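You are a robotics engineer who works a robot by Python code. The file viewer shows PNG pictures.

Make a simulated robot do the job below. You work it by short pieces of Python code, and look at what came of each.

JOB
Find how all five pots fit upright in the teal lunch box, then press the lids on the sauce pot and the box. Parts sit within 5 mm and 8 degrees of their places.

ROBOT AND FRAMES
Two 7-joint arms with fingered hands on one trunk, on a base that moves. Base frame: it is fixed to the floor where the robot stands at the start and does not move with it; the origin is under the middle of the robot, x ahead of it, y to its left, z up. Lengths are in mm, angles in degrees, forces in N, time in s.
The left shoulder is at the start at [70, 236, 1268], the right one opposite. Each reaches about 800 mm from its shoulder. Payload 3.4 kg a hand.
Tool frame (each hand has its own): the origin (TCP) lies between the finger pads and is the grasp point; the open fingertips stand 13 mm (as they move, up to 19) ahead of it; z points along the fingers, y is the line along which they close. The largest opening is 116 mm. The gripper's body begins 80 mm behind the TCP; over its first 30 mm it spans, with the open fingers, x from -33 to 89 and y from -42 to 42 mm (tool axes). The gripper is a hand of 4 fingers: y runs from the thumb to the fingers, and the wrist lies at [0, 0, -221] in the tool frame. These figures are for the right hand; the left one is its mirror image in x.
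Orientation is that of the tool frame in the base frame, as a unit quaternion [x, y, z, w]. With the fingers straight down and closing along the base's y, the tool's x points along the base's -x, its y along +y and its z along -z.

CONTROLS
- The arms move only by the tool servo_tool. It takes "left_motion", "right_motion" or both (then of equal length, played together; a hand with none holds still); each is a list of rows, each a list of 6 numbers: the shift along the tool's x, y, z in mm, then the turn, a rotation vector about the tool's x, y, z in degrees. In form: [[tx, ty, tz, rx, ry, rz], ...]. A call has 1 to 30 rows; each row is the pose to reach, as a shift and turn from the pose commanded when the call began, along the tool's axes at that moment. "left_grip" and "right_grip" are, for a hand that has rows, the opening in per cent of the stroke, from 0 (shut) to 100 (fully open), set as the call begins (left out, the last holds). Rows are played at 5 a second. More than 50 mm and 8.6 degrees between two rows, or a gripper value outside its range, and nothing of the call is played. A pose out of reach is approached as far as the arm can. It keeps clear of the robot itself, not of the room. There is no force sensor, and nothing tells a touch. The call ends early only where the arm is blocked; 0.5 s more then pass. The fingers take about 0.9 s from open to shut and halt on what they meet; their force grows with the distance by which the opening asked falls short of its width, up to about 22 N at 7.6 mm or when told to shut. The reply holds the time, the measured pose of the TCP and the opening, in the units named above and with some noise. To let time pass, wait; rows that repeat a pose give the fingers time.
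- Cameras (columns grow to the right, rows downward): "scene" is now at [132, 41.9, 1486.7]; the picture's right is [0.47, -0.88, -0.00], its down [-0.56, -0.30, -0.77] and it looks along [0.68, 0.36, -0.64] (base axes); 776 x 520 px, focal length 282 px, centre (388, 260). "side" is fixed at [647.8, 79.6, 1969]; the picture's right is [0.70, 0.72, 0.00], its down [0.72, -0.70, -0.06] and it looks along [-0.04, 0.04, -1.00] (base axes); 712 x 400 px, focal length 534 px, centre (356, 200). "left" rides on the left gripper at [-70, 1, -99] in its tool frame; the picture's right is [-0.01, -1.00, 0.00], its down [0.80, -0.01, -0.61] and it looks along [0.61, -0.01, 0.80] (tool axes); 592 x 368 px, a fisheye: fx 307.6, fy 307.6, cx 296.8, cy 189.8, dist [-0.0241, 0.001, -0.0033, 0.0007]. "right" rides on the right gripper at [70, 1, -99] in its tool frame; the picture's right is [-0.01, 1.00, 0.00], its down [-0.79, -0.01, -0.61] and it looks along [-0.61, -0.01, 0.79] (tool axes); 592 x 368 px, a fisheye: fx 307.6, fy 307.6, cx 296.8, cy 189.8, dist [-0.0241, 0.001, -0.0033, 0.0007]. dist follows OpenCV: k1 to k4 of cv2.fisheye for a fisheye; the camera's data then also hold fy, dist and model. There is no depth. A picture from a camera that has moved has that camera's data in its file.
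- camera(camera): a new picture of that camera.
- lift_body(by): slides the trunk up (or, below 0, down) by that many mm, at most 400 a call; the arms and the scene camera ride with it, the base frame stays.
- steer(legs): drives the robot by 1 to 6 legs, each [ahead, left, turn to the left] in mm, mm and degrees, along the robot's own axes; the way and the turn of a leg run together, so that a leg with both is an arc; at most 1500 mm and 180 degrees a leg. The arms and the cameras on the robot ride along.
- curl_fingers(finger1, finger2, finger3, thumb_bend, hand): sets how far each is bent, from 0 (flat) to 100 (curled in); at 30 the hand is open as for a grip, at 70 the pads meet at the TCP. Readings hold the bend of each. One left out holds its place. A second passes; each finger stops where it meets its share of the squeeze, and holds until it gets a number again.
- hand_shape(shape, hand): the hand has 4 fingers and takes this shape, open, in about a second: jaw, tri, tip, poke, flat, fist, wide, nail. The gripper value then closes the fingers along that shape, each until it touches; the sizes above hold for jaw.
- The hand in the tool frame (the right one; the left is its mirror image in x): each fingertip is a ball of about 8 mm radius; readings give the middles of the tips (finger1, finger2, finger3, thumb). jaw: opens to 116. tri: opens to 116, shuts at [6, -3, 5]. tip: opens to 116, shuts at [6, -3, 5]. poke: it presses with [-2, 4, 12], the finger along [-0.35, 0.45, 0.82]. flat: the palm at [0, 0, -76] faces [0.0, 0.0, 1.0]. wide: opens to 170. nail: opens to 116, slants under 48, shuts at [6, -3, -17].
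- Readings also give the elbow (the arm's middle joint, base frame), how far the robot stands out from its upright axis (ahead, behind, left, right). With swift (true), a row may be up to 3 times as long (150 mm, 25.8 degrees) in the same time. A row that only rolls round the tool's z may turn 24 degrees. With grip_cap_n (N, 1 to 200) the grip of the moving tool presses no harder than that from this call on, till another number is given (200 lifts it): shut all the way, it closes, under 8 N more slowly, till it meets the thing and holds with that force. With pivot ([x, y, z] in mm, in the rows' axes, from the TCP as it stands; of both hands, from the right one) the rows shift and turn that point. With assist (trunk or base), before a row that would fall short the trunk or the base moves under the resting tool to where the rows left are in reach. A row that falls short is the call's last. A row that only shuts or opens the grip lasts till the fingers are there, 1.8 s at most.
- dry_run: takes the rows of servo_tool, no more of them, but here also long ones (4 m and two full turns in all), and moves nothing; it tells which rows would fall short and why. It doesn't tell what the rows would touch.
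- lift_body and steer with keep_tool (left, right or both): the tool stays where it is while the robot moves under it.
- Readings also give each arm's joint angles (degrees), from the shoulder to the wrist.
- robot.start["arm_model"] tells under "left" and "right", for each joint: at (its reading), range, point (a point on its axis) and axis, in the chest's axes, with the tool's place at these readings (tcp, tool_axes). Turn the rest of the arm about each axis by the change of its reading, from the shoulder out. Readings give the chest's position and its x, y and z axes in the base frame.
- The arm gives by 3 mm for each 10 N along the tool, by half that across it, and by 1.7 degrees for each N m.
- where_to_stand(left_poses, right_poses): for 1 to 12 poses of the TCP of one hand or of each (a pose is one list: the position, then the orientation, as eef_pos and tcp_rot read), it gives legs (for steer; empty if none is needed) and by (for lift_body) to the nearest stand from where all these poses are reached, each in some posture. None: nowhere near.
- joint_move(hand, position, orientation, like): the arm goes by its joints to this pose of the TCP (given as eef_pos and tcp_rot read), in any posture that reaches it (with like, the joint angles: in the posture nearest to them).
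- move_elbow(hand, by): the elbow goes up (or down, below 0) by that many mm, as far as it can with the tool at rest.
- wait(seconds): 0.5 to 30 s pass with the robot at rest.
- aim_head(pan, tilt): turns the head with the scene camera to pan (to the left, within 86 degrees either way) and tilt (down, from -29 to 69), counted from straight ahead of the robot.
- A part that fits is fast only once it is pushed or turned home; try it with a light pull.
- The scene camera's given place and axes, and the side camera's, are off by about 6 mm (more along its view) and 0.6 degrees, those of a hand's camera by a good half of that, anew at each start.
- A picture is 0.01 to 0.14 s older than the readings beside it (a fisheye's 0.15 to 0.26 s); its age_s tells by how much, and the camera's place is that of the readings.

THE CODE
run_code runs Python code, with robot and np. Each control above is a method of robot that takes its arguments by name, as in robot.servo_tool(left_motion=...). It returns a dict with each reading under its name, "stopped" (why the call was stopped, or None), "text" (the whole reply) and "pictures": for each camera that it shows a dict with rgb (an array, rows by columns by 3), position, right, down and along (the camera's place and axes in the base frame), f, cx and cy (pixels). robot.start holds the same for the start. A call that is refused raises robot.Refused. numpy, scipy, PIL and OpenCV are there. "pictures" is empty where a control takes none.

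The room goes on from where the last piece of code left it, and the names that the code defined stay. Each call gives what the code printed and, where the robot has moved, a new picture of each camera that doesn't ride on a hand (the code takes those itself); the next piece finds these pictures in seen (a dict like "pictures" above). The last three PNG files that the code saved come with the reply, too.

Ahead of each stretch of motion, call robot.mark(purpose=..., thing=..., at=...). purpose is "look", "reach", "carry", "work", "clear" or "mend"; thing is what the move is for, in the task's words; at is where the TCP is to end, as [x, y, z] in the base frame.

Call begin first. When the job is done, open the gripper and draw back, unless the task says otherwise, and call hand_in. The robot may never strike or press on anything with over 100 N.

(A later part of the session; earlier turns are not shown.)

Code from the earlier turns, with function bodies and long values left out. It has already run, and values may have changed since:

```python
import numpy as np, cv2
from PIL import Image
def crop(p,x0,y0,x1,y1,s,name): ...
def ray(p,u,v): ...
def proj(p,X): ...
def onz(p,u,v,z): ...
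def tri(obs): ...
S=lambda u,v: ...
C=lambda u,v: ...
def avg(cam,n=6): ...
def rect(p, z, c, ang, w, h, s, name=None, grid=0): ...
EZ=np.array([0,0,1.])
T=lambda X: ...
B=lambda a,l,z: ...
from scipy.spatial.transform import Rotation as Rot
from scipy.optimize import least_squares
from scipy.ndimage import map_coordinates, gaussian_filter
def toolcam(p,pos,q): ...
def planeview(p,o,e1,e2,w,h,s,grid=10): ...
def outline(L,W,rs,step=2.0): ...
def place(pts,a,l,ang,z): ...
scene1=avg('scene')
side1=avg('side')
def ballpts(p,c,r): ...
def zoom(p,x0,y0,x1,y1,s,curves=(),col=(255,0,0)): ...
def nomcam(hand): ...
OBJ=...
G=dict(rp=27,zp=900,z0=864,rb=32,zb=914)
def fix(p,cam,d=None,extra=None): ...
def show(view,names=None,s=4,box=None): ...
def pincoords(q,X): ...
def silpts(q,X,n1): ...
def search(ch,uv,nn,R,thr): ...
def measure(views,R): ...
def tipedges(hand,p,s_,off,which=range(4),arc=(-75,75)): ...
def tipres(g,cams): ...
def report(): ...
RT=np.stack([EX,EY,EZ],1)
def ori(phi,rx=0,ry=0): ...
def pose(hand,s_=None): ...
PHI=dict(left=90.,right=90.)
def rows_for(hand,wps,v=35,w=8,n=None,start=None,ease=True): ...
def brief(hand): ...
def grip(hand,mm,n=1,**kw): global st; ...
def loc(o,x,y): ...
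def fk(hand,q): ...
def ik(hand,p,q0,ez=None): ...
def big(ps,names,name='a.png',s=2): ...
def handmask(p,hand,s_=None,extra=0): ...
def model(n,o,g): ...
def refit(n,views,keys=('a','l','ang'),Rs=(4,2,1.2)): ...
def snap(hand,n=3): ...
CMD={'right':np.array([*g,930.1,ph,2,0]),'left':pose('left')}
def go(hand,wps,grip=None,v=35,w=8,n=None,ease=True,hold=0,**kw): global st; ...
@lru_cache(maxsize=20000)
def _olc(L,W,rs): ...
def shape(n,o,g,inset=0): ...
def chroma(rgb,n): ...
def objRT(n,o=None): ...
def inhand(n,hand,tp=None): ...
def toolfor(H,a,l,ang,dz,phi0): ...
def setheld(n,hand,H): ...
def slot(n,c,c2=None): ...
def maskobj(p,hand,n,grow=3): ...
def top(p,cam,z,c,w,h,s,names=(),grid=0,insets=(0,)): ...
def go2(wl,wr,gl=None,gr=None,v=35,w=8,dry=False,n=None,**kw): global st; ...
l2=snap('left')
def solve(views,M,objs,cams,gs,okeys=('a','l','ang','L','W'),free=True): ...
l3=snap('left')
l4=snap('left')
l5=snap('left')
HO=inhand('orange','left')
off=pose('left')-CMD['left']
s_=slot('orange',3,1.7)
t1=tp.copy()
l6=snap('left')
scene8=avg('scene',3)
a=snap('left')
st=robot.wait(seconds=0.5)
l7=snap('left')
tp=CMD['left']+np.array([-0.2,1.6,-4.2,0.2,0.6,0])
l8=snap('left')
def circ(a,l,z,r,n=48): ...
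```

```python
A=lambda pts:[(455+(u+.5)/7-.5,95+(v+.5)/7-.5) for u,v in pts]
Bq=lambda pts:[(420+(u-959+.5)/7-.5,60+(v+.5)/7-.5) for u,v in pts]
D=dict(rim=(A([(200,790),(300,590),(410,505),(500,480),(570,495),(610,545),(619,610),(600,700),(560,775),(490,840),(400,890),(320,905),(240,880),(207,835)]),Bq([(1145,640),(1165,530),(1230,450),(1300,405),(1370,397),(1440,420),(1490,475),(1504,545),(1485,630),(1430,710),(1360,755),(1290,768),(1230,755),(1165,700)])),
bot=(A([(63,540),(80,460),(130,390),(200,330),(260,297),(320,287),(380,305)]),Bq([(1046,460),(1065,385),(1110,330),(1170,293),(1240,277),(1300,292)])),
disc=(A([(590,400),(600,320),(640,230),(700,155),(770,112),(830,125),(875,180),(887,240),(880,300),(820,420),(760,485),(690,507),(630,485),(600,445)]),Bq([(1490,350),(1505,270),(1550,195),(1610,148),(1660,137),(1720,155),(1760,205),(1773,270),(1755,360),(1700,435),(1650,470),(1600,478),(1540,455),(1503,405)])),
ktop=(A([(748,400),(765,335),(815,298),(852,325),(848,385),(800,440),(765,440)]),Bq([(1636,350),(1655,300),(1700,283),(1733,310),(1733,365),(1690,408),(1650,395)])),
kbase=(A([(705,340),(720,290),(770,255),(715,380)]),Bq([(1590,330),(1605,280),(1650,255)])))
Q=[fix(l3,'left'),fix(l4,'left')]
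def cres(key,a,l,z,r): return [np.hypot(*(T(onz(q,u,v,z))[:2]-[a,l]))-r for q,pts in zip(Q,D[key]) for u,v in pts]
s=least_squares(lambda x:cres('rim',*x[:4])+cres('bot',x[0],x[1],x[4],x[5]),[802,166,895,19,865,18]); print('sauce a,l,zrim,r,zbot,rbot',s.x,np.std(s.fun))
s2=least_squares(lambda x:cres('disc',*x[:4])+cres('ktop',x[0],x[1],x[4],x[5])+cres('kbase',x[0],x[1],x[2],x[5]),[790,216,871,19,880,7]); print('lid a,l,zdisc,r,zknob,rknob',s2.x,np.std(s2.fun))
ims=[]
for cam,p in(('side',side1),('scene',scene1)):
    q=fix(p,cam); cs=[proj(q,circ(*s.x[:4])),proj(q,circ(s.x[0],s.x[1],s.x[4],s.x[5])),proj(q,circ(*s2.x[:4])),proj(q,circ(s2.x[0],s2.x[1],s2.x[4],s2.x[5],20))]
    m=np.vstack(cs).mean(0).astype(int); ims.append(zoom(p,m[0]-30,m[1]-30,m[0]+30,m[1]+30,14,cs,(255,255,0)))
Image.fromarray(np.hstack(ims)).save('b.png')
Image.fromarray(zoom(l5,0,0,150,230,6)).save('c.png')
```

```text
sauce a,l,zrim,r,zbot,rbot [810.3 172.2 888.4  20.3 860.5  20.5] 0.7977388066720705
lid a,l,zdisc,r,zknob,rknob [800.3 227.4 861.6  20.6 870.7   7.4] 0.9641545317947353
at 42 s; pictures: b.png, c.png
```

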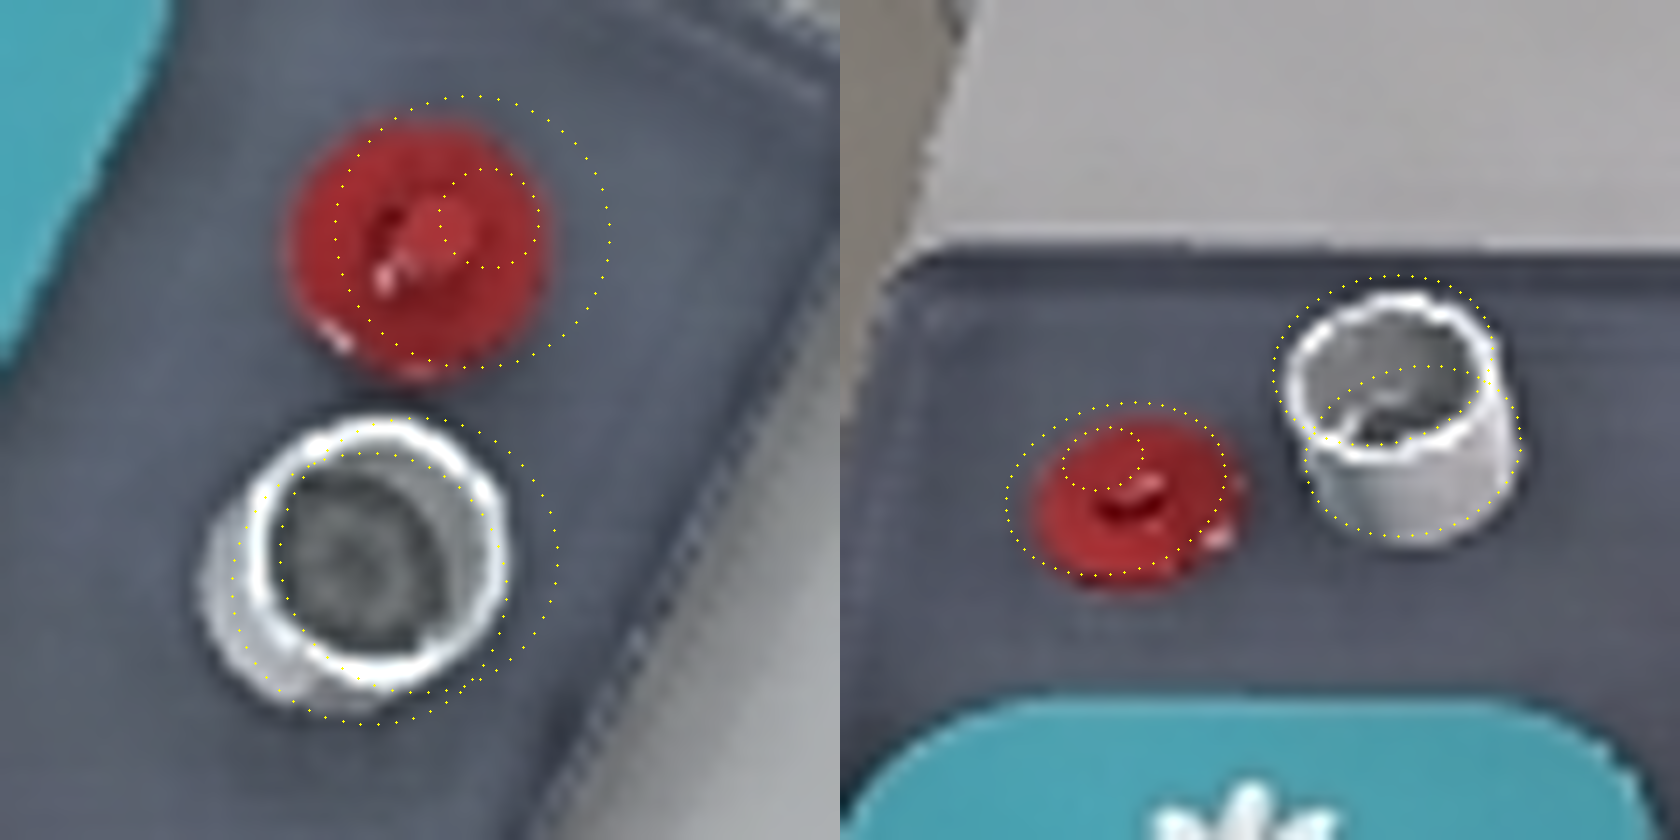

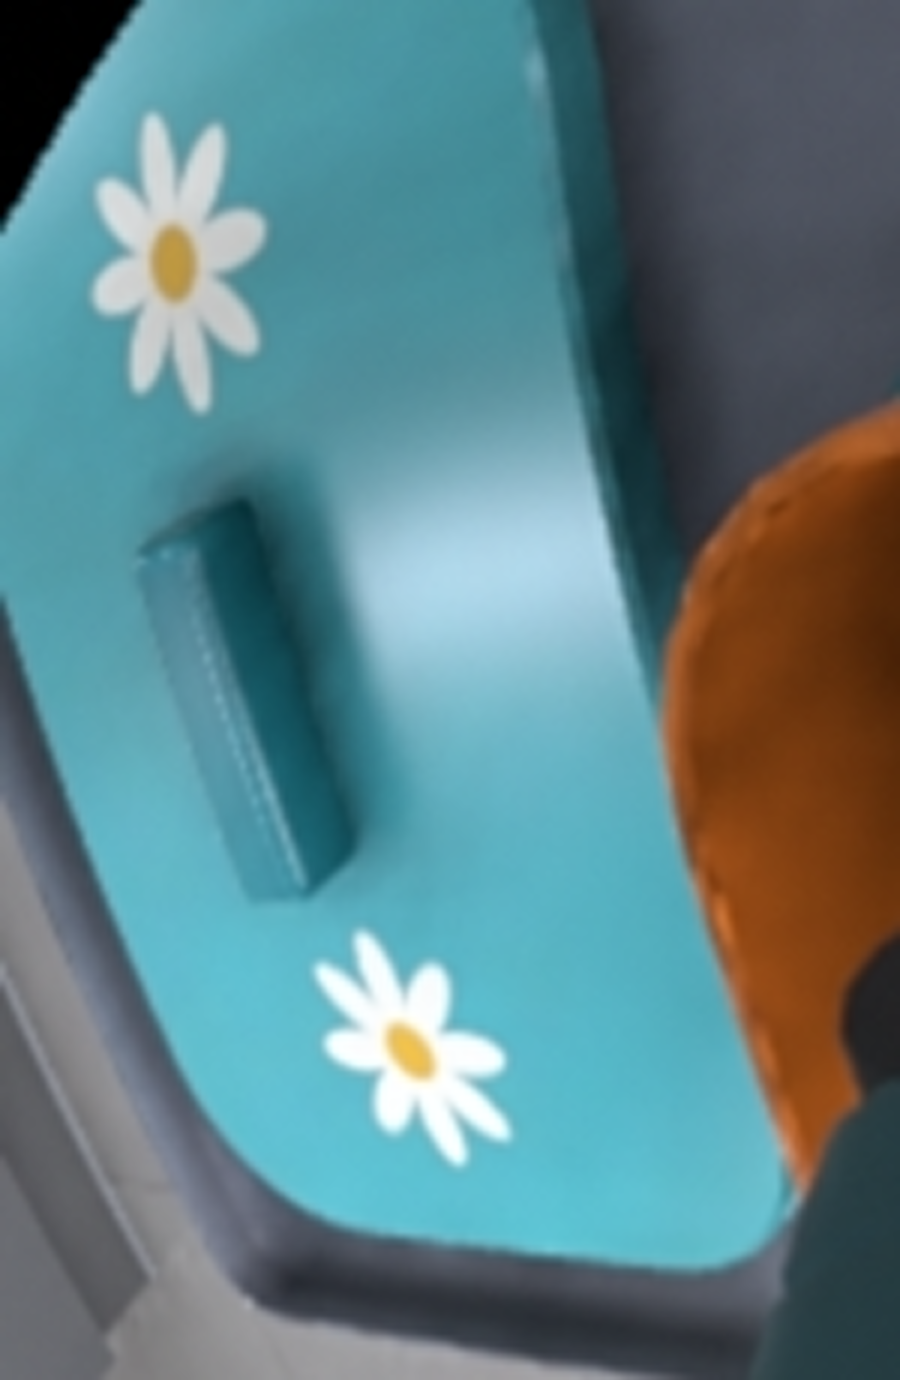

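```python
org={}
for cam,p in(('side',side1),('scene',scene1)):
    q=fix(p,cam); cs=[proj(q,circ(*s.x[:4])),proj(q,circ(s.x[0],s.x[1],s.x[4],s.x[5])),proj(q,circ(*s2.x[:4])),proj(q,circ(s2.x[0],s2.x[1],s2.x[4],s2.x[5],20))]
    org[cam]=(q,np.vstack(cs).mean(0).astype(int)-30)
def cen(cam,u,v,X):
    q,m=org[cam]; return list((proj(q,B(*X))-(m+(np.array([u,v])+.5)/14-.5))*4)
Q=[fix(l3,'left')]
sa=least_squares(lambda x:cres('rim',*x[:4])+cres('bot',x[0],x[1],x[4],x[3])+cen('side',379,553,x[:3])+cen('scene',550,377,x[:3]),[802,166,895,19,865]); print('sauce a,l,zrim,r,zbot',sa.x,np.std(sa.fun))
sl=least_squares(lambda x:cres('disc',*x[:4])+cres('ktop',x[0],x[1],x[4],x[5])+cres('kbase',x[0],x[1],x[2],x[5])+cen('side',417,250,x[:3])+cen('scene',298,500,x[:3]),[790,216,871,19,880,7]); print('lid a,l,zdisc,r,zknob,rknob',sl.x,np.std(sl.fun))
c=CMD['left']; o=OBJ['green']; gg=loc(o,0,-o['W']/2+1.8); phg=o['ang']+90
wl=[[c[0],c[1],928,*c[3:]],[c[0]+25,c[1]+30,958,90,-3,0],[760,140,968,90,0,0],[sa.x[0],sa.x[1],950,90,0,0]]
wr=[[742,-185,978,45,-2,0],[*gg,936,phg,-2,0]]
go2(wl,wr,dry=True)
```

```text
sauce a,l,zrim,r,zbot [804.8 167.7 893.6  19.2 867.1] 1.0850928717927053
lid a,l,zdisc,r,zknob,rknob [794.3 218.3 869.8  19.3 878.3   6.8] 1.1960745311012095
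[[ 633.9  -18.4  906.4   89.4  736.1 -202.   984.3   44.1]
 [ 634.2  -18.   931.3   89.4  738.3 -195.7  982.4   44.5]
 [ 649.7    0.5  953.1   89.9  741.2 -187.4  979.1   44.9]
 [ 669.7   25.6  960.4   90.   743.8 -179.4  975.    45.3]
 [ 688.7   52.6  963.6   90.   746.3 -171.9  970.1   45.7]
 [ 707.7   79.8  965.8   90.   748.6 -164.7  964.5   46. ]
 [ 727.6  106.3  967.2   90.   750.7 -158.1  958.4   46.4]
 [ 749.9  131.   967.9   90.   752.6 -151.9  951.7   46.7]
 [ 775.5  151.3  964.5   90.   754.2 -146.2  944.4   47. ]
 [ 795.4  162.8  954.8   90.   755.3 -142.2  938.7   47.2]
 [ 804.8  167.7  950.    90.   755.8 -140.5  936.    47.3]]
every row is in reach
left fingertips at the last pose, as now bent (base frame): [[723.0, 435.0, 945.0], [687.0, 423.0, 945.0], [697.0, 393.0, 946.0], [733.0, 405.0, 945.0]]
right fingertips at the last pose, as now bent (base frame): [[752.0, 133.0, 933.0], [787.0, 117.0, 934.0], [771.0, 83.0, 932.0], [736.0, 98.0, 932.0]]
at 42 s; pictures: scene, side
```

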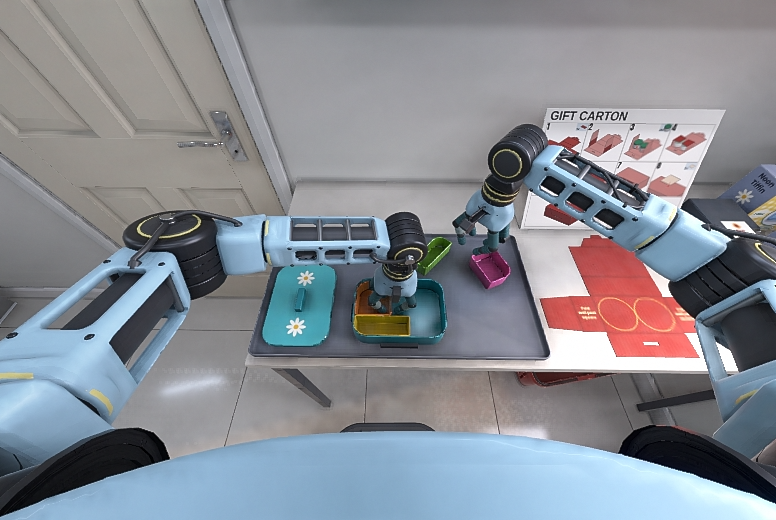

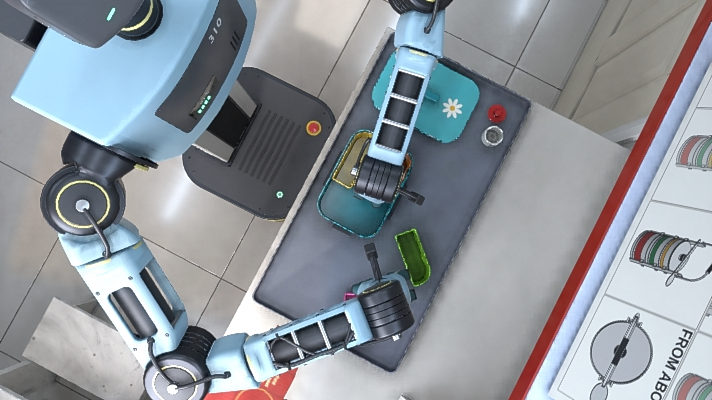

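```python
def dirv(d): return np.array([np.cos(np.radians(d)),np.sin(np.radians(d))])
def go2(wl,wr,gl=None,gr=None,v=35,w=8,dry=False,n=None,hold=1,**kw):
    global st
    n=n or max(len(rows_for(h,W,v,w,start=CMD[h])[0]) for h,W in(('left',wl),('right',wr)))
    a={};E={}
    for h,W,g_ in(('left',wl,gl),('right',wr,gr)):
        rows,Pp=rows_for(h,W,v,w,n,start=CMD[h]); a[h+'_motion']=rows+[rows[-1]]*hold; E[h]=Pp
        if g_ is not None and not dry: a[h+'_grip']=float(np.clip(g_/116*100,0,100))
    if dry:
        print(np.c_[E['left'][:,:4],E['right'][:,:4]]); print(robot.dry_run(**a)['text']); return
    st=robot.servo_tool(**a,**kw)
    for h in E:
        CMD[h]=E[h][-1].copy(); PHI[h]=CMD[h][3]; brief(h); print('   meas-cmd',np.round(pose(h)-CMD[h],2).tolist())
phs=25; gs=sa.x[:2]-18*dirv(phs)+19*dirv(phs-90); print(gs)
gg=loc(o,11,-o['W']/2+1.8)
wl=[[c[0],c[1],928,*c[3:]],[c[0]+25,c[1]+30,958,78,-3,0],[750,115,962,40,0,0],[*gs,932,phs,0,0]]
wr=[[742,-190,978,45,-2,0],[*gg,936,phg,-2,0]]
robot.mark(purpose='reach',thing='green pot',at=B(*gg,893).tolist())
go2(wl,wr)
l9=snap('left'); r13=snap('right'); scene9=avg('scene',3); side9=avg('side',3)
GR0=dict(OBJ['green']); refit('green',[('right',r13)],Rs=(2,1.2))
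OBJ['orange'].update(a=640,l=15.5,ang=89,dz=4,rx=0,ry=0)
refit('orange',[('side',side9),('scene',scene9)],Rs=(2,1.2)); print(slot('orange',0))
refit('yellow',[('side',side9),('scene',scene9)],Rs=(2,1.2)); print(slot('yellow',0))
big([('left',l9),('right',r13)],['green'])
Image.fromarray(top(side9,'side',905,(616,-40),220,160,7,['box','yellow','orange'])).save('b.png')
```

```text
[796.5 142.8]
left pose [796.77, 142.19, 931.2, 24.99, 0.17, -0.2] gap 16.0 joints [77.5, 26.8, -91.3, 67.2, -97.5, 79.1, -113.8] stopped None t 45.0
   meas-cmd [0.28, -0.64, -0.8, -0.01, 0.17, -0.2]
right pose [763.36, -148.01, 937.5, 47.27, -2.27, -0.22] gap 23.7 joints [63.5, 29.1, -71.4, 80.9, 66.2, -88.5, 0.7] stopped None t 45.0
   meas-cmd [-0.51, -0.03, 1.5, -0.03, -0.27, -0.22]
green {'a': 769.13, 'l': -125.84, 'ang': -42.8, 'L': 108.79, 'W': 44.53, 'k': 0.0} [66] 0.9
orange {'a': 638.29, 'l': 16.71, 'ang': 88.81, 'L': 79.24, 'W': 84.35, 'k': 3.0, 'dz': 4.0, 'rx': 0.0, 'ry': 0.0} [55, 45] 1.9
(np.float64(641.4076980582784), np.float64(17.19574516344941), np.float64(89.04558117868551))
yellow {'a': 575.37, 'l': -1.79, 'ang': 86.75, 'L': 119.52, 'W': 44.31, 'k': 0.0, 'dz': 4.0, 'rx': 0.0, 'ry': 0.0} [53, 44] 3.7
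(np.float64(570.9780300271027), np.float64(-1.7755224424503573), np.float64(89.04558117868551))
at 45 s; pictures: scene, side, a.png, b.png
```

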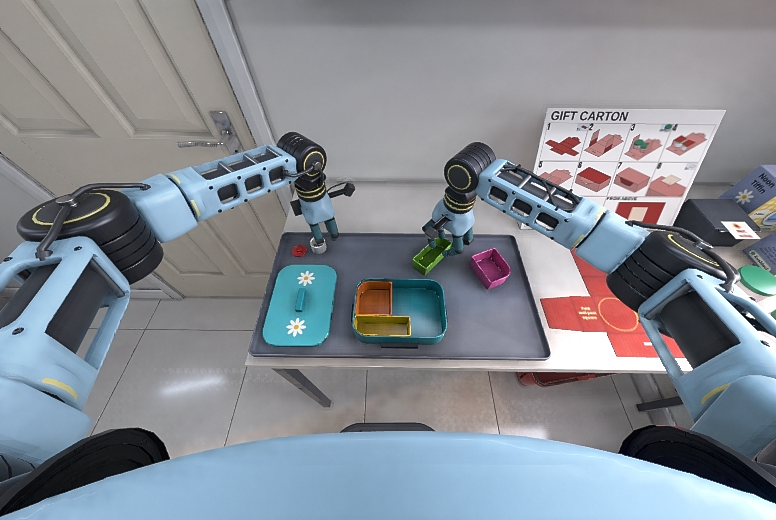

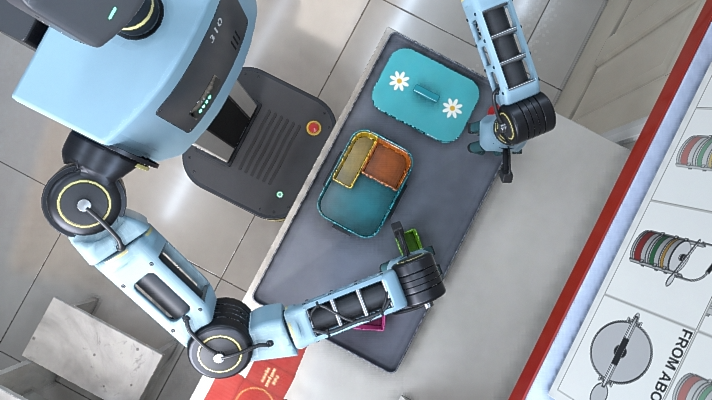

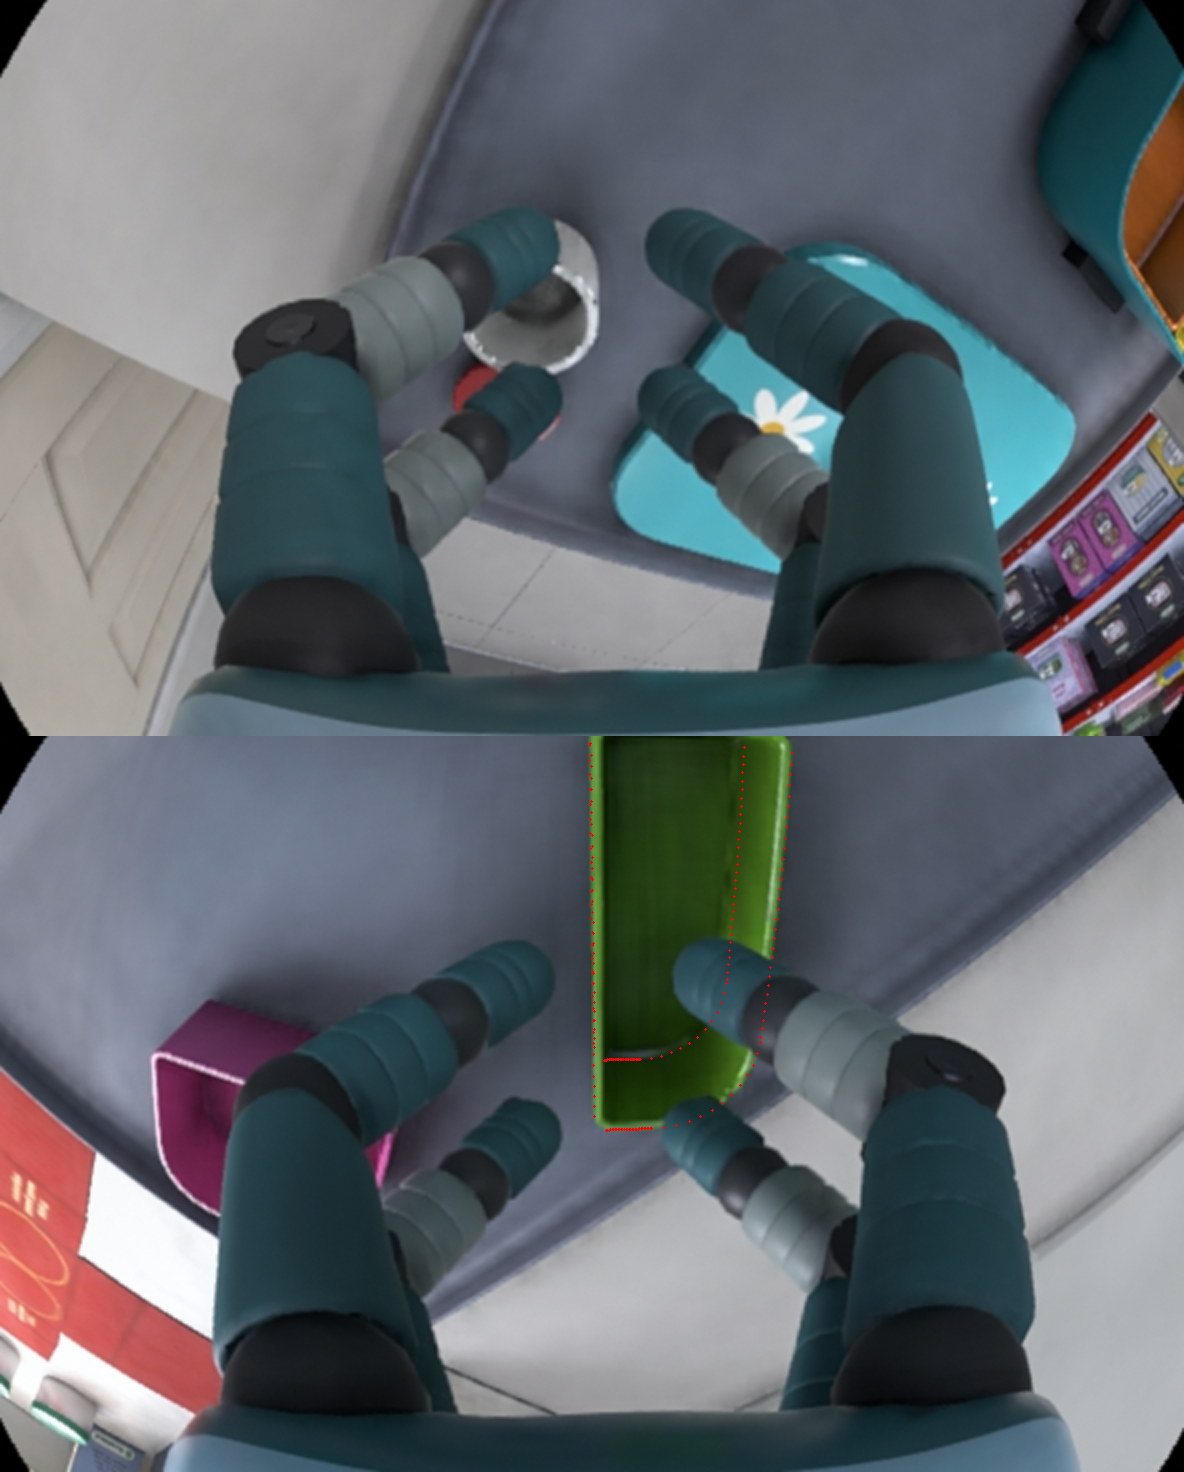

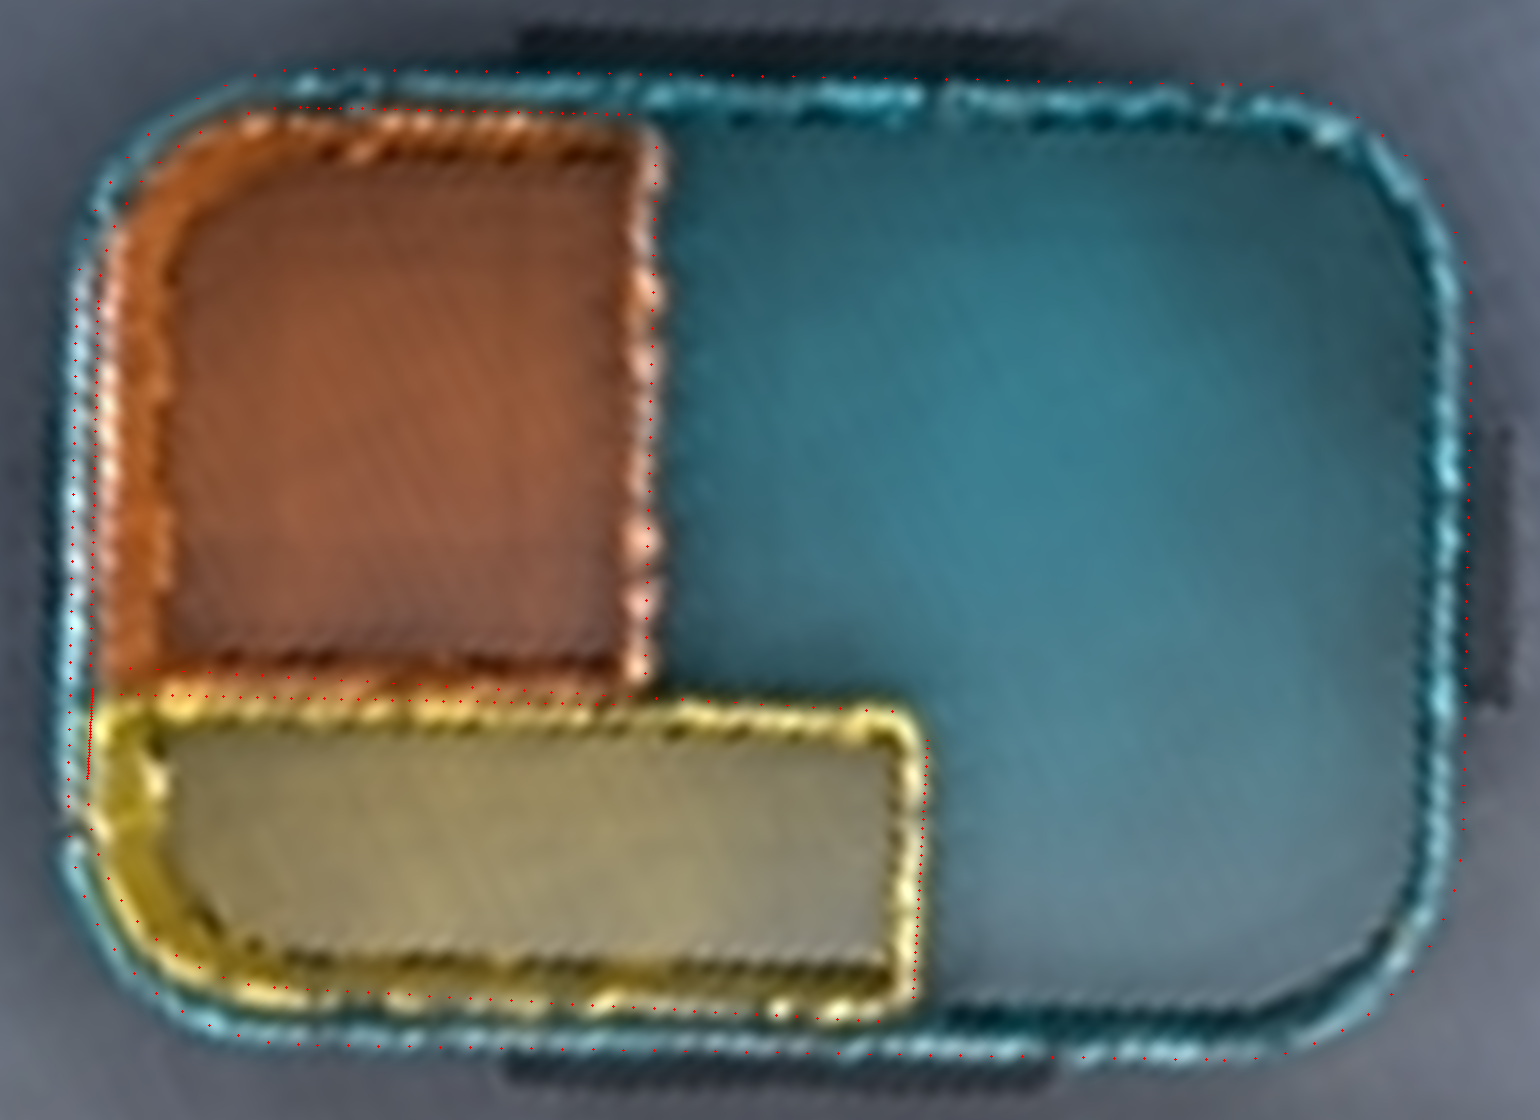

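```python
OBJ['yellow'].update(a=573.9,l=-1.8,ang=88.5); OBJ['orange'].update(a=639)
o=OBJ['green']; gg=loc(o,-1,-o['W']/2+1.8); phg=o['ang']+90
go('right',[[*gg,916,phg,-2,0],[*gg,892.5,phg,-2,0]],grip=19,v=15)
grip('right',0,grip_cap_n=18)
robot.mark(purpose='carry',thing='green pot',at=B(638,-80,897).tolist())
c=CMD['right']; r14=snap('right')
refit('green',[('right',r14)],keys=('a','l','ang','dz'),Rs=(3,1.2))
HG=inhand('green','right'); print(HG[1])
tp=toolfor(HG,*slot('green',2.5,3),50,0); print(tp)
w1=c.copy(); w1[2]=938; w1[:2]+=[-2,1]
w2=(c+tp)/2; w2[2]=950
Image.fromarray(show(('right',r14,['green']),s=3)).save('a.png')
```

```text
right pose [754.97, -140.02, 893.5, 47.27, -2.27, -0.22] gap 19.6 joints [60.8, 27.8, -75.0, 79.0, 64.4, -83.2, 1.7] stopped None t 47.0
   meas-cmd [0.48, 0.16, 1.0, 0.08, -0.27, -0.22] chest [227.4, 59.9, 1269.6]
right pose [755.16, -140.08, 893.4, 47.27, -2.27, -0.22] gap 0.0 joints [60.8, 27.8, -75.0, 78.9, 64.4, -83.2, 1.7] stopped None t 48.4
[[18.8, 6.5, 3.4], [-19.2, 6.0, 4.3], [-19.7, -6.6, 4.3], [19.2, -7.6, 3.7]] [71.0, 71.0, 71.0, 72.0]
green {'a': 771.56, 'l': -126.37, 'ang': -42.65, 'L': 108.79, 'W': 44.53, 'k': 0.0, 'dz': -2.22} [69] 3.2
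[-2.8 21.3 -3. ]
[635.5 -77.7 945.6  -1.   -2.3  -0.2]
at 48 s; pictures: scene, side, a.png
```

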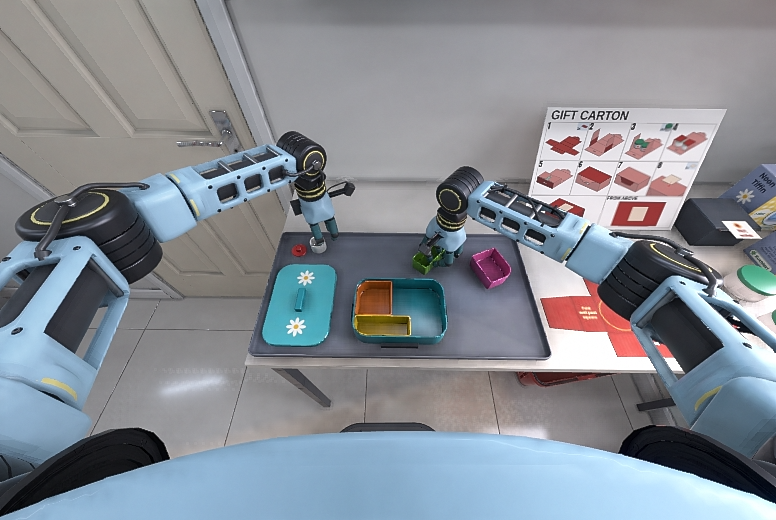

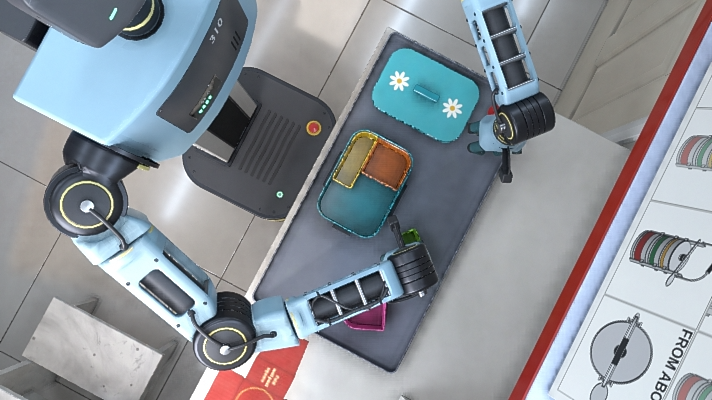

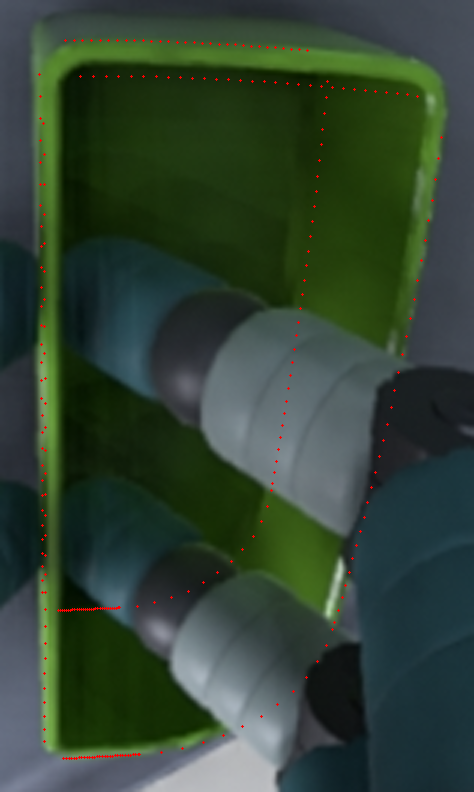

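```python
def rimX(n,o,inset=1.2):
    pts,ns=shape(n,o,G,inset); zt=G['zb'] if n=='box' else G['zp']
    R=RT@Rot.from_euler('z',o['ang'],degrees=True).as_matrix()@Rot.from_rotvec(np.radians([o.get('rx',0),o.get('ry',0),0])).as_matrix()
    return np.c_[pts,np.zeros(len(pts))]@R.T+B(o['a'],o['l'],zt+o.get('dz',0)), np.c_[ns,np.zeros(len(ns))]@R.T
def rimfit(n,cam,p,keys=('a','l','ang','dz'),Rs=(3,1.5,1),prior=None,quiet=False):
    q=fix(p,cam); f=p['rgb'].astype(np.float32)
    ch=dict(orange=f[...,0],yellow=(f[...,0]+f[...,1])/2,green=f[...,1],pink=f[...,0],box=(f[...,1]+f[...,2])/2)[n]; ch=np.log(gaussian_filter(ch,.6)+15)
    for k in keys: OBJ[n].setdefault(k,0.)
    for R in Rs:
        X,N=rimX(n,OBJ[n]); I=[];U=[];NN=[];Wt=[]
        for i in range(len(X)):
            uv=proj(q,X[i])
            if not(3<uv[0]<f.shape[1]-4 and 2<uv[1]<f.shape[0]-4): continue
            if 'mask' in p and p['mask'][int(uv[1]),int(uv[0])]: continue
            t=proj(q,X[i]+np.cross(N[i],EZ))-uv; t/=np.linalg.norm(t); nn=np.array([-t[1],t[0]]); pxmm=abs((proj(q,X[i]+N[i])-uv)@nn)
            hw=max(2.4*pxmm*.85,1.5); s=np.arange(-R*max(pxmm,1),R*max(pxmm,1)+.01,.2)
            smp=lambda d:np.mean([map_coordinates(ch,(uv+(s+d)[:,None]*nn+k*t)[:,::-1].T,order=1,mode='nearest') for k in(-1,0,1)],0)
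            c=(smp(-hw*.3)+smp(0)+smp(hw*.3))/3; a_,b_=c-smp(-hw),c-smp(hw); sc=np.minimum(a_,b_)+.3*(a_+b_); j=np.argmax(sc)
            if min(a_[j],b_[j])<.04 or j in(0,len(s)-1): continue
            I.append(i);U.append(uv+s[j]*nn);NN.append(nn)
        U=np.array(U);NN=np.array(NN); x0=np.array([OBJ[n][k] for k in keys])
        def fn(x):
            o=dict(OBJ[n]); o.update(zip(keys,x)); return np.r_[((proj(q,rimX(n,o)[0][I])-U)*NN).sum(1),(x-x0)*.15]
        s_=least_squares(fn,x0,loss='cauchy',f_scale=.6); OBJ[n].update(zip(keys,s_.x))
    if not quiet: print(n,{k:round(float(v),2) for k,v in OBJ[n].items()},len(I),'mad',round(np.median(np.abs(s_.fun)),2))
    return U
def rimshow(cam,p,names,name='a.png',s=3):
    q=fix(p,cam); Image.fromarray(zoom(p,0,0,592,368,s,[proj(q,rimX(n,OBJ[n])[0]) for n in names])).save(name)
OBJ['green'].update(a=769.1,l=-125.8,dz=0)
rimfit('green','right',r14)
HG=inhand('green','right'); print(HG[1])
tp=toolfor(HG,*slot('green',2.5,3),50,0); print(tp)
assert abs(OBJ['green']['dz'])<2.5
go('right',[w1,w2,tp],v=26,hold=1)
r15=snap('right'); setheld('green','right',HG)
rimfit('green','right',r15,keys=('a','l','ang','dz','rx')); print(inhand('green','right')[1],slot('green',2.5,3))
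rimshow('right',r15,['green','box','orange','yellow'])
scene10=avg('scene',3); Image.fromarray(show(('scene',scene10,['green','box']),s=12)).save('b.png')
```

```text
green {'a': 767.24, 'l': -124.1, 'ang': -42.03, 'L': 108.79, 'W': 44.53, 'k': 0.0, 'dz': 1.54} 92 mad 0.21
[ 1.9 20.2 -6.8]
[636.7 -82.3 941.9  -1.7  -2.3  -0.2]
right pose [637.5, -83.71, 942.2, -1.93, -2.54, 0.04] gap 0.0 joints [54.9, 29.5, -71.4, 109.7, 58.7, -98.5, 74.4] stopped None t 50.9
   meas-cmd [0.8, -1.45, 0.34, -0.28, -0.27, 0.25] chest [227.7, 59.6, 1267.5]
green {'a': 657.03, 'l': -83.07, 'ang': -91.39, 'L': 108.79, 'W': 44.53, 'k': 0.0, 'dz': 52.07, 'rx': -1.01, 'ry': 0.25} 95 mad 0.18
[ 1.3 19.9 -8.4] (np.float64(656.6864093083126), np.float64(-80.86175601904948), np.float64(-90.95441882131449))
at 51 s; pictures: scene, side, a.png, b.png
```

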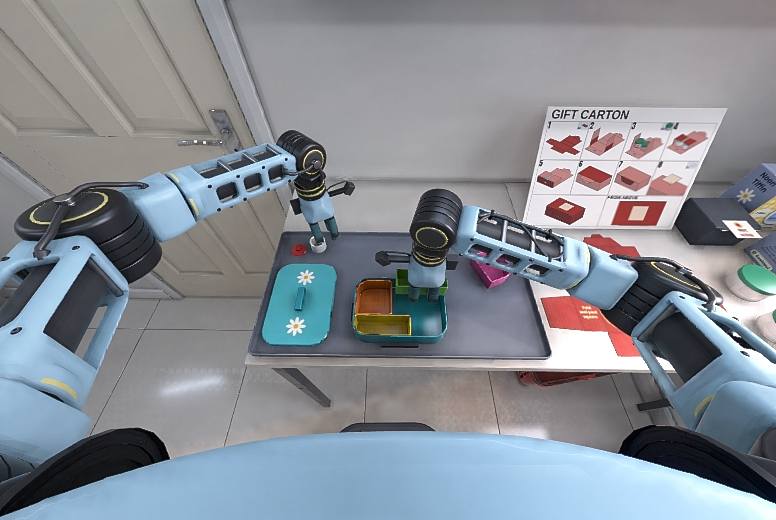

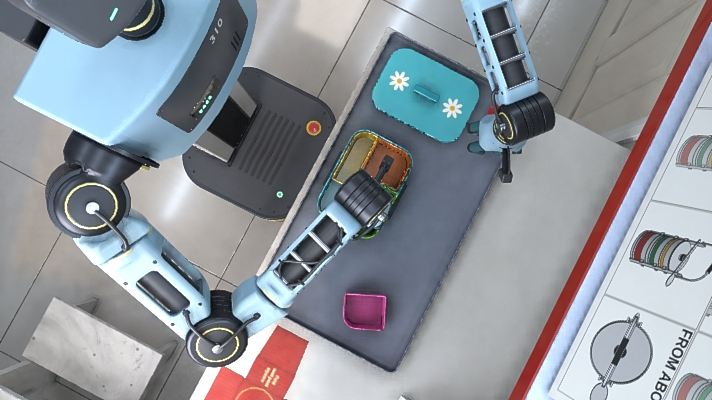

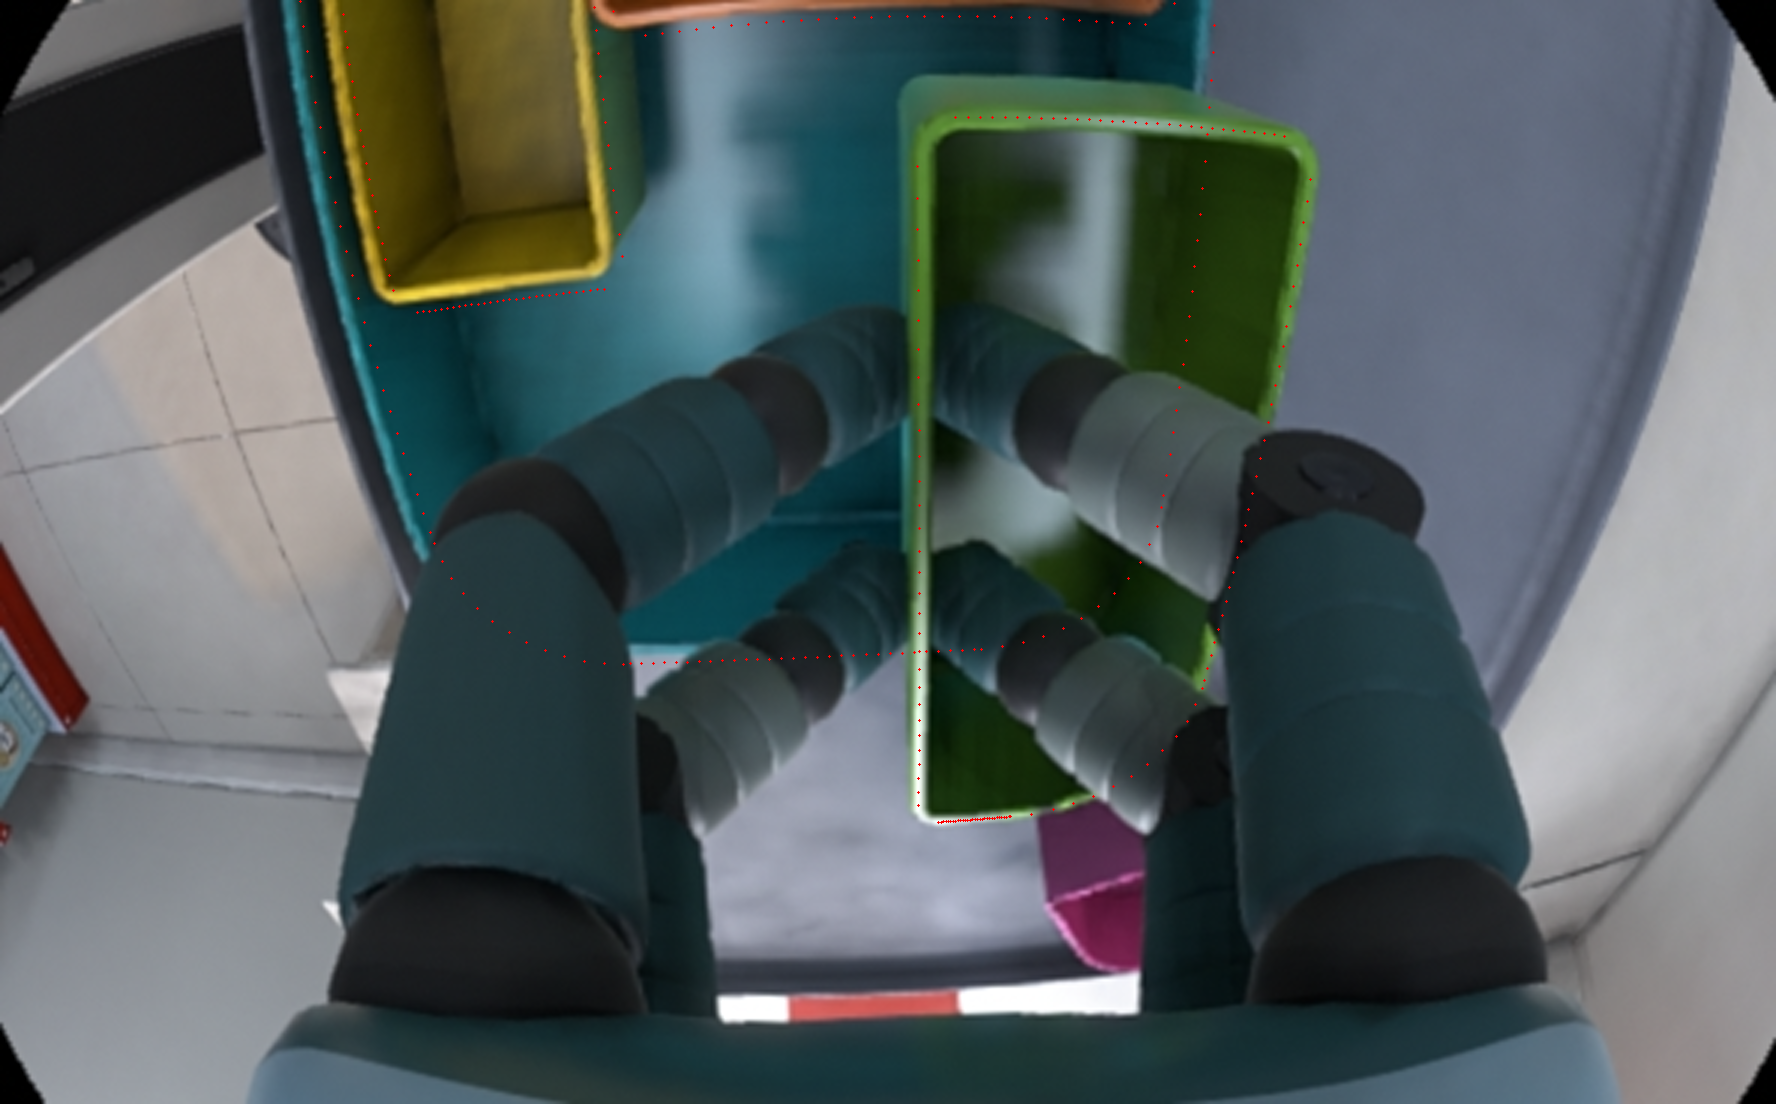

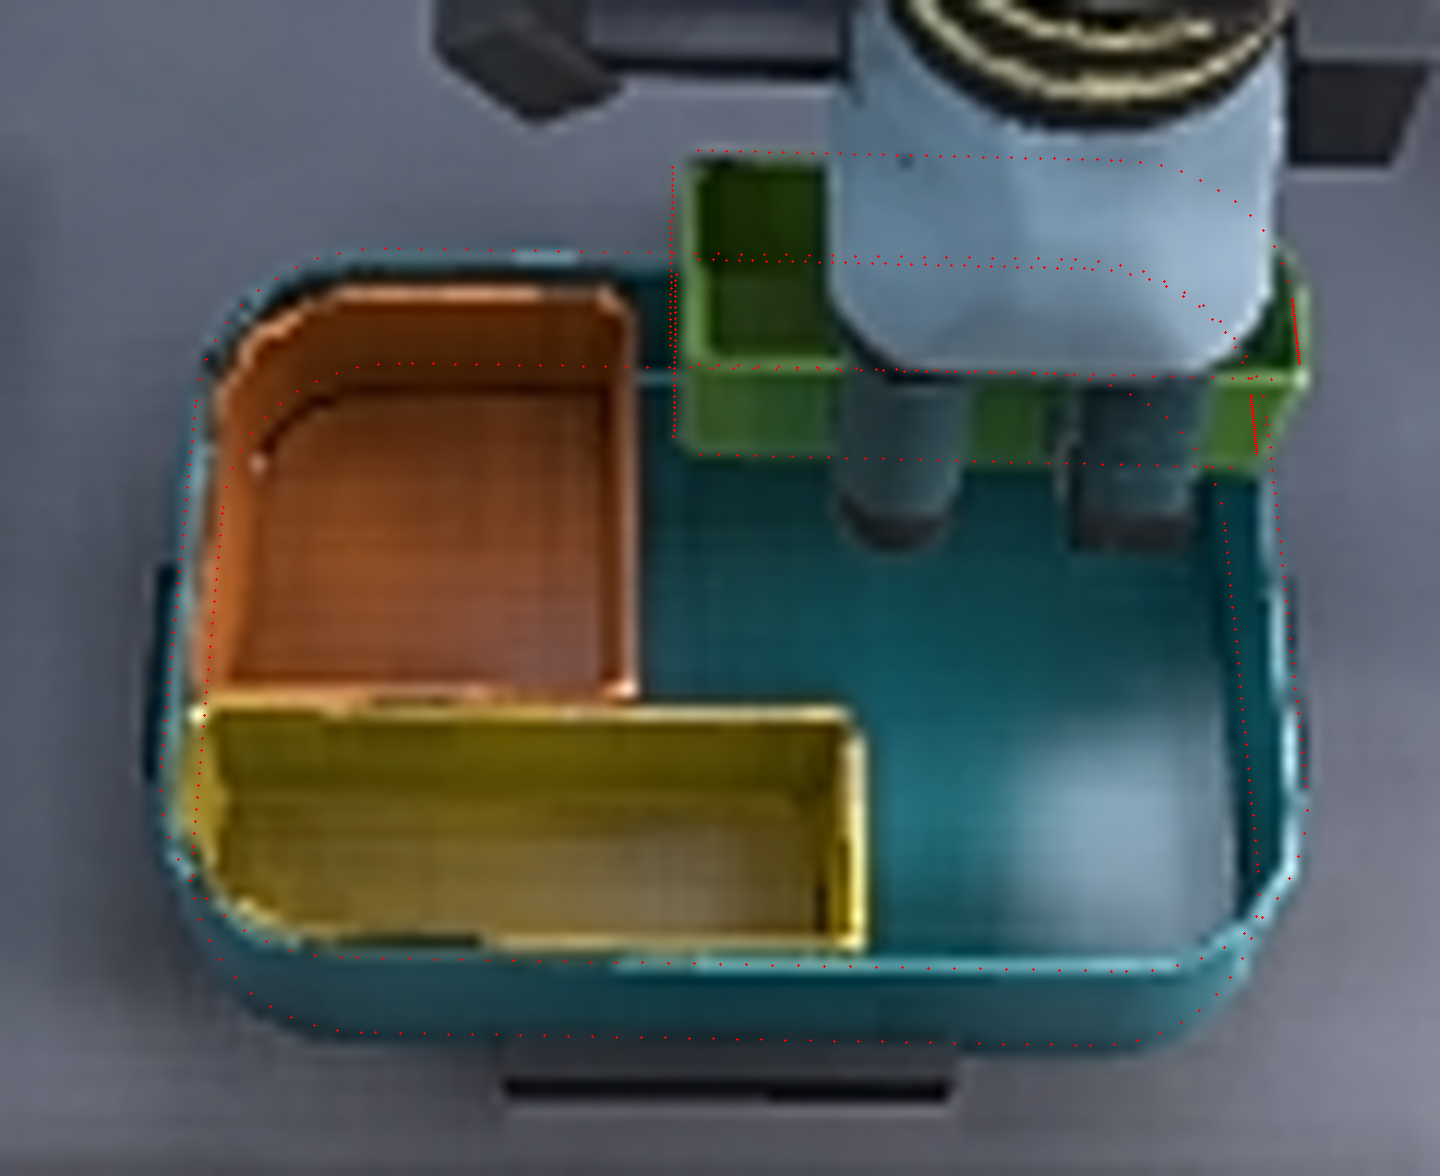

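```python
def shiftcam(p,d):
    # world shift (a,l,z,yaw) of the camera about the box centre
    q=dict(p); R=Rot.from_euler('z',d[3],degrees=True).as_matrix(); c=B(615,-40,900)
    q['position']=R@(np.array(p['position'])-c)+c+B(*d[:3])
    for k in('right','down','along'): q[k]=R@np.array(p[k])
    return q
def ridges(n,cam,p,R):
    q=fix(p,cam); f=p['rgb'].astype(np.float32)
    ch=dict(orange=f[...,0],yellow=(f[...,0]+f[...,1])/2,green=f[...,1],pink=f[...,0],box=(f[...,1]+f[...,2])/2)[n]; ch=np.log(gaussian_filter(ch,.6)+15)
    X,N=rimX(n,OBJ[n]); out=[]
    for i in range(len(X)):
        uv=proj(q,X[i])
        if not(3<uv[0]<f.shape[1]-4 and 2<uv[1]<f.shape[0]-4): continue
        if 'mask' in p and p['mask'][int(uv[1]),int(uv[0])]: continue
        t=proj(q,X[i]+np.cross(N[i],EZ))-uv; t/=np.linalg.norm(t); nn=np.array([-t[1],t[0]]); pxmm=abs((proj(q,X[i]+N[i])-uv)@nn)
        hw=max(2.4*pxmm*.85,1.5); s=np.arange(-R*max(pxmm,1),R*max(pxmm,1)+.01,.2)
        smp=lambda d:np.mean([map_coordinates(ch,(uv+(s+d)[:,None]*nn+k*t)[:,::-1].T,order=1,mode='nearest') for k in(-1,0,1)],0)
        c=(smp(-hw*.3)+smp(0)+smp(hw*.3))/3; a_,b_=c-smp(-hw),c-smp(hw); sc=np.minimum(a_,b_)+.3*(a_+b_); j=np.argmax(sc)
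        if min(a_[j],b_[j])<.04 or j in(0,len(s)-1): continue
        out.append(np.r_[X[i],uv+s[j]*nn,nn])
    return np.array(out).reshape(-1,7)
def locate(cam,p,names,held=None,d0=(0,0,0,0),Rs=(4,2,1.2)):
    pm=maskobj(p,cam,held) if held else p; d=np.array(d0,float)
    for R in Rs:
        Dd=np.vstack([ridges(n,cam,shiftcam(pm,d),R) for n in names])
        s_=least_squares(lambda d:np.r_[((proj(fix(shiftcam(p,d),cam),Dd[:,:3])-Dd[:,3:5])*Dd[:,5:]).sum(1),d*[.2,.2,.3,1.5]],d,loss='cauchy',f_scale=.6); d=s_.x
    print('camera offset',np.round(d,2).tolist(),len(Dd),'mad',round(np.median(np.abs(s_.fun)),2)); return d
d=locate('right',r15,['box','yellow','orange'],'green',d0=(2,-2.5,0,0))
r15s=shiftcam(r15,d); G0=dict(OBJ['green'])
OBJ['green']['a']+=d[0]; OBJ['green']['l']+=d[1]; OBJ['green']['dz']+=d[2]
rimfit('green','right',r15s,keys=('a','l','ang','dz')); print(slot('green',2.5,3))
rimshow('right',r15s,['green','box','orange','yellow'])
```

```text
camera offset [2.26, -2.85, -0.48, 0.9] 86 mad 0.19
green {'a': 659.96, 'l': -85.26, 'ang': -90.48, 'L': 108.79, 'W': 44.53, 'k': 0.0, 'dz': 51.58, 'rx': -1.01, 'ry': 0.25} 95 mad 0.2
(np.float64(656.6864093083126), np.float64(-80.86175601904948), np.float64(-90.95441882131449))
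at 51 s; pictures: a.png
```

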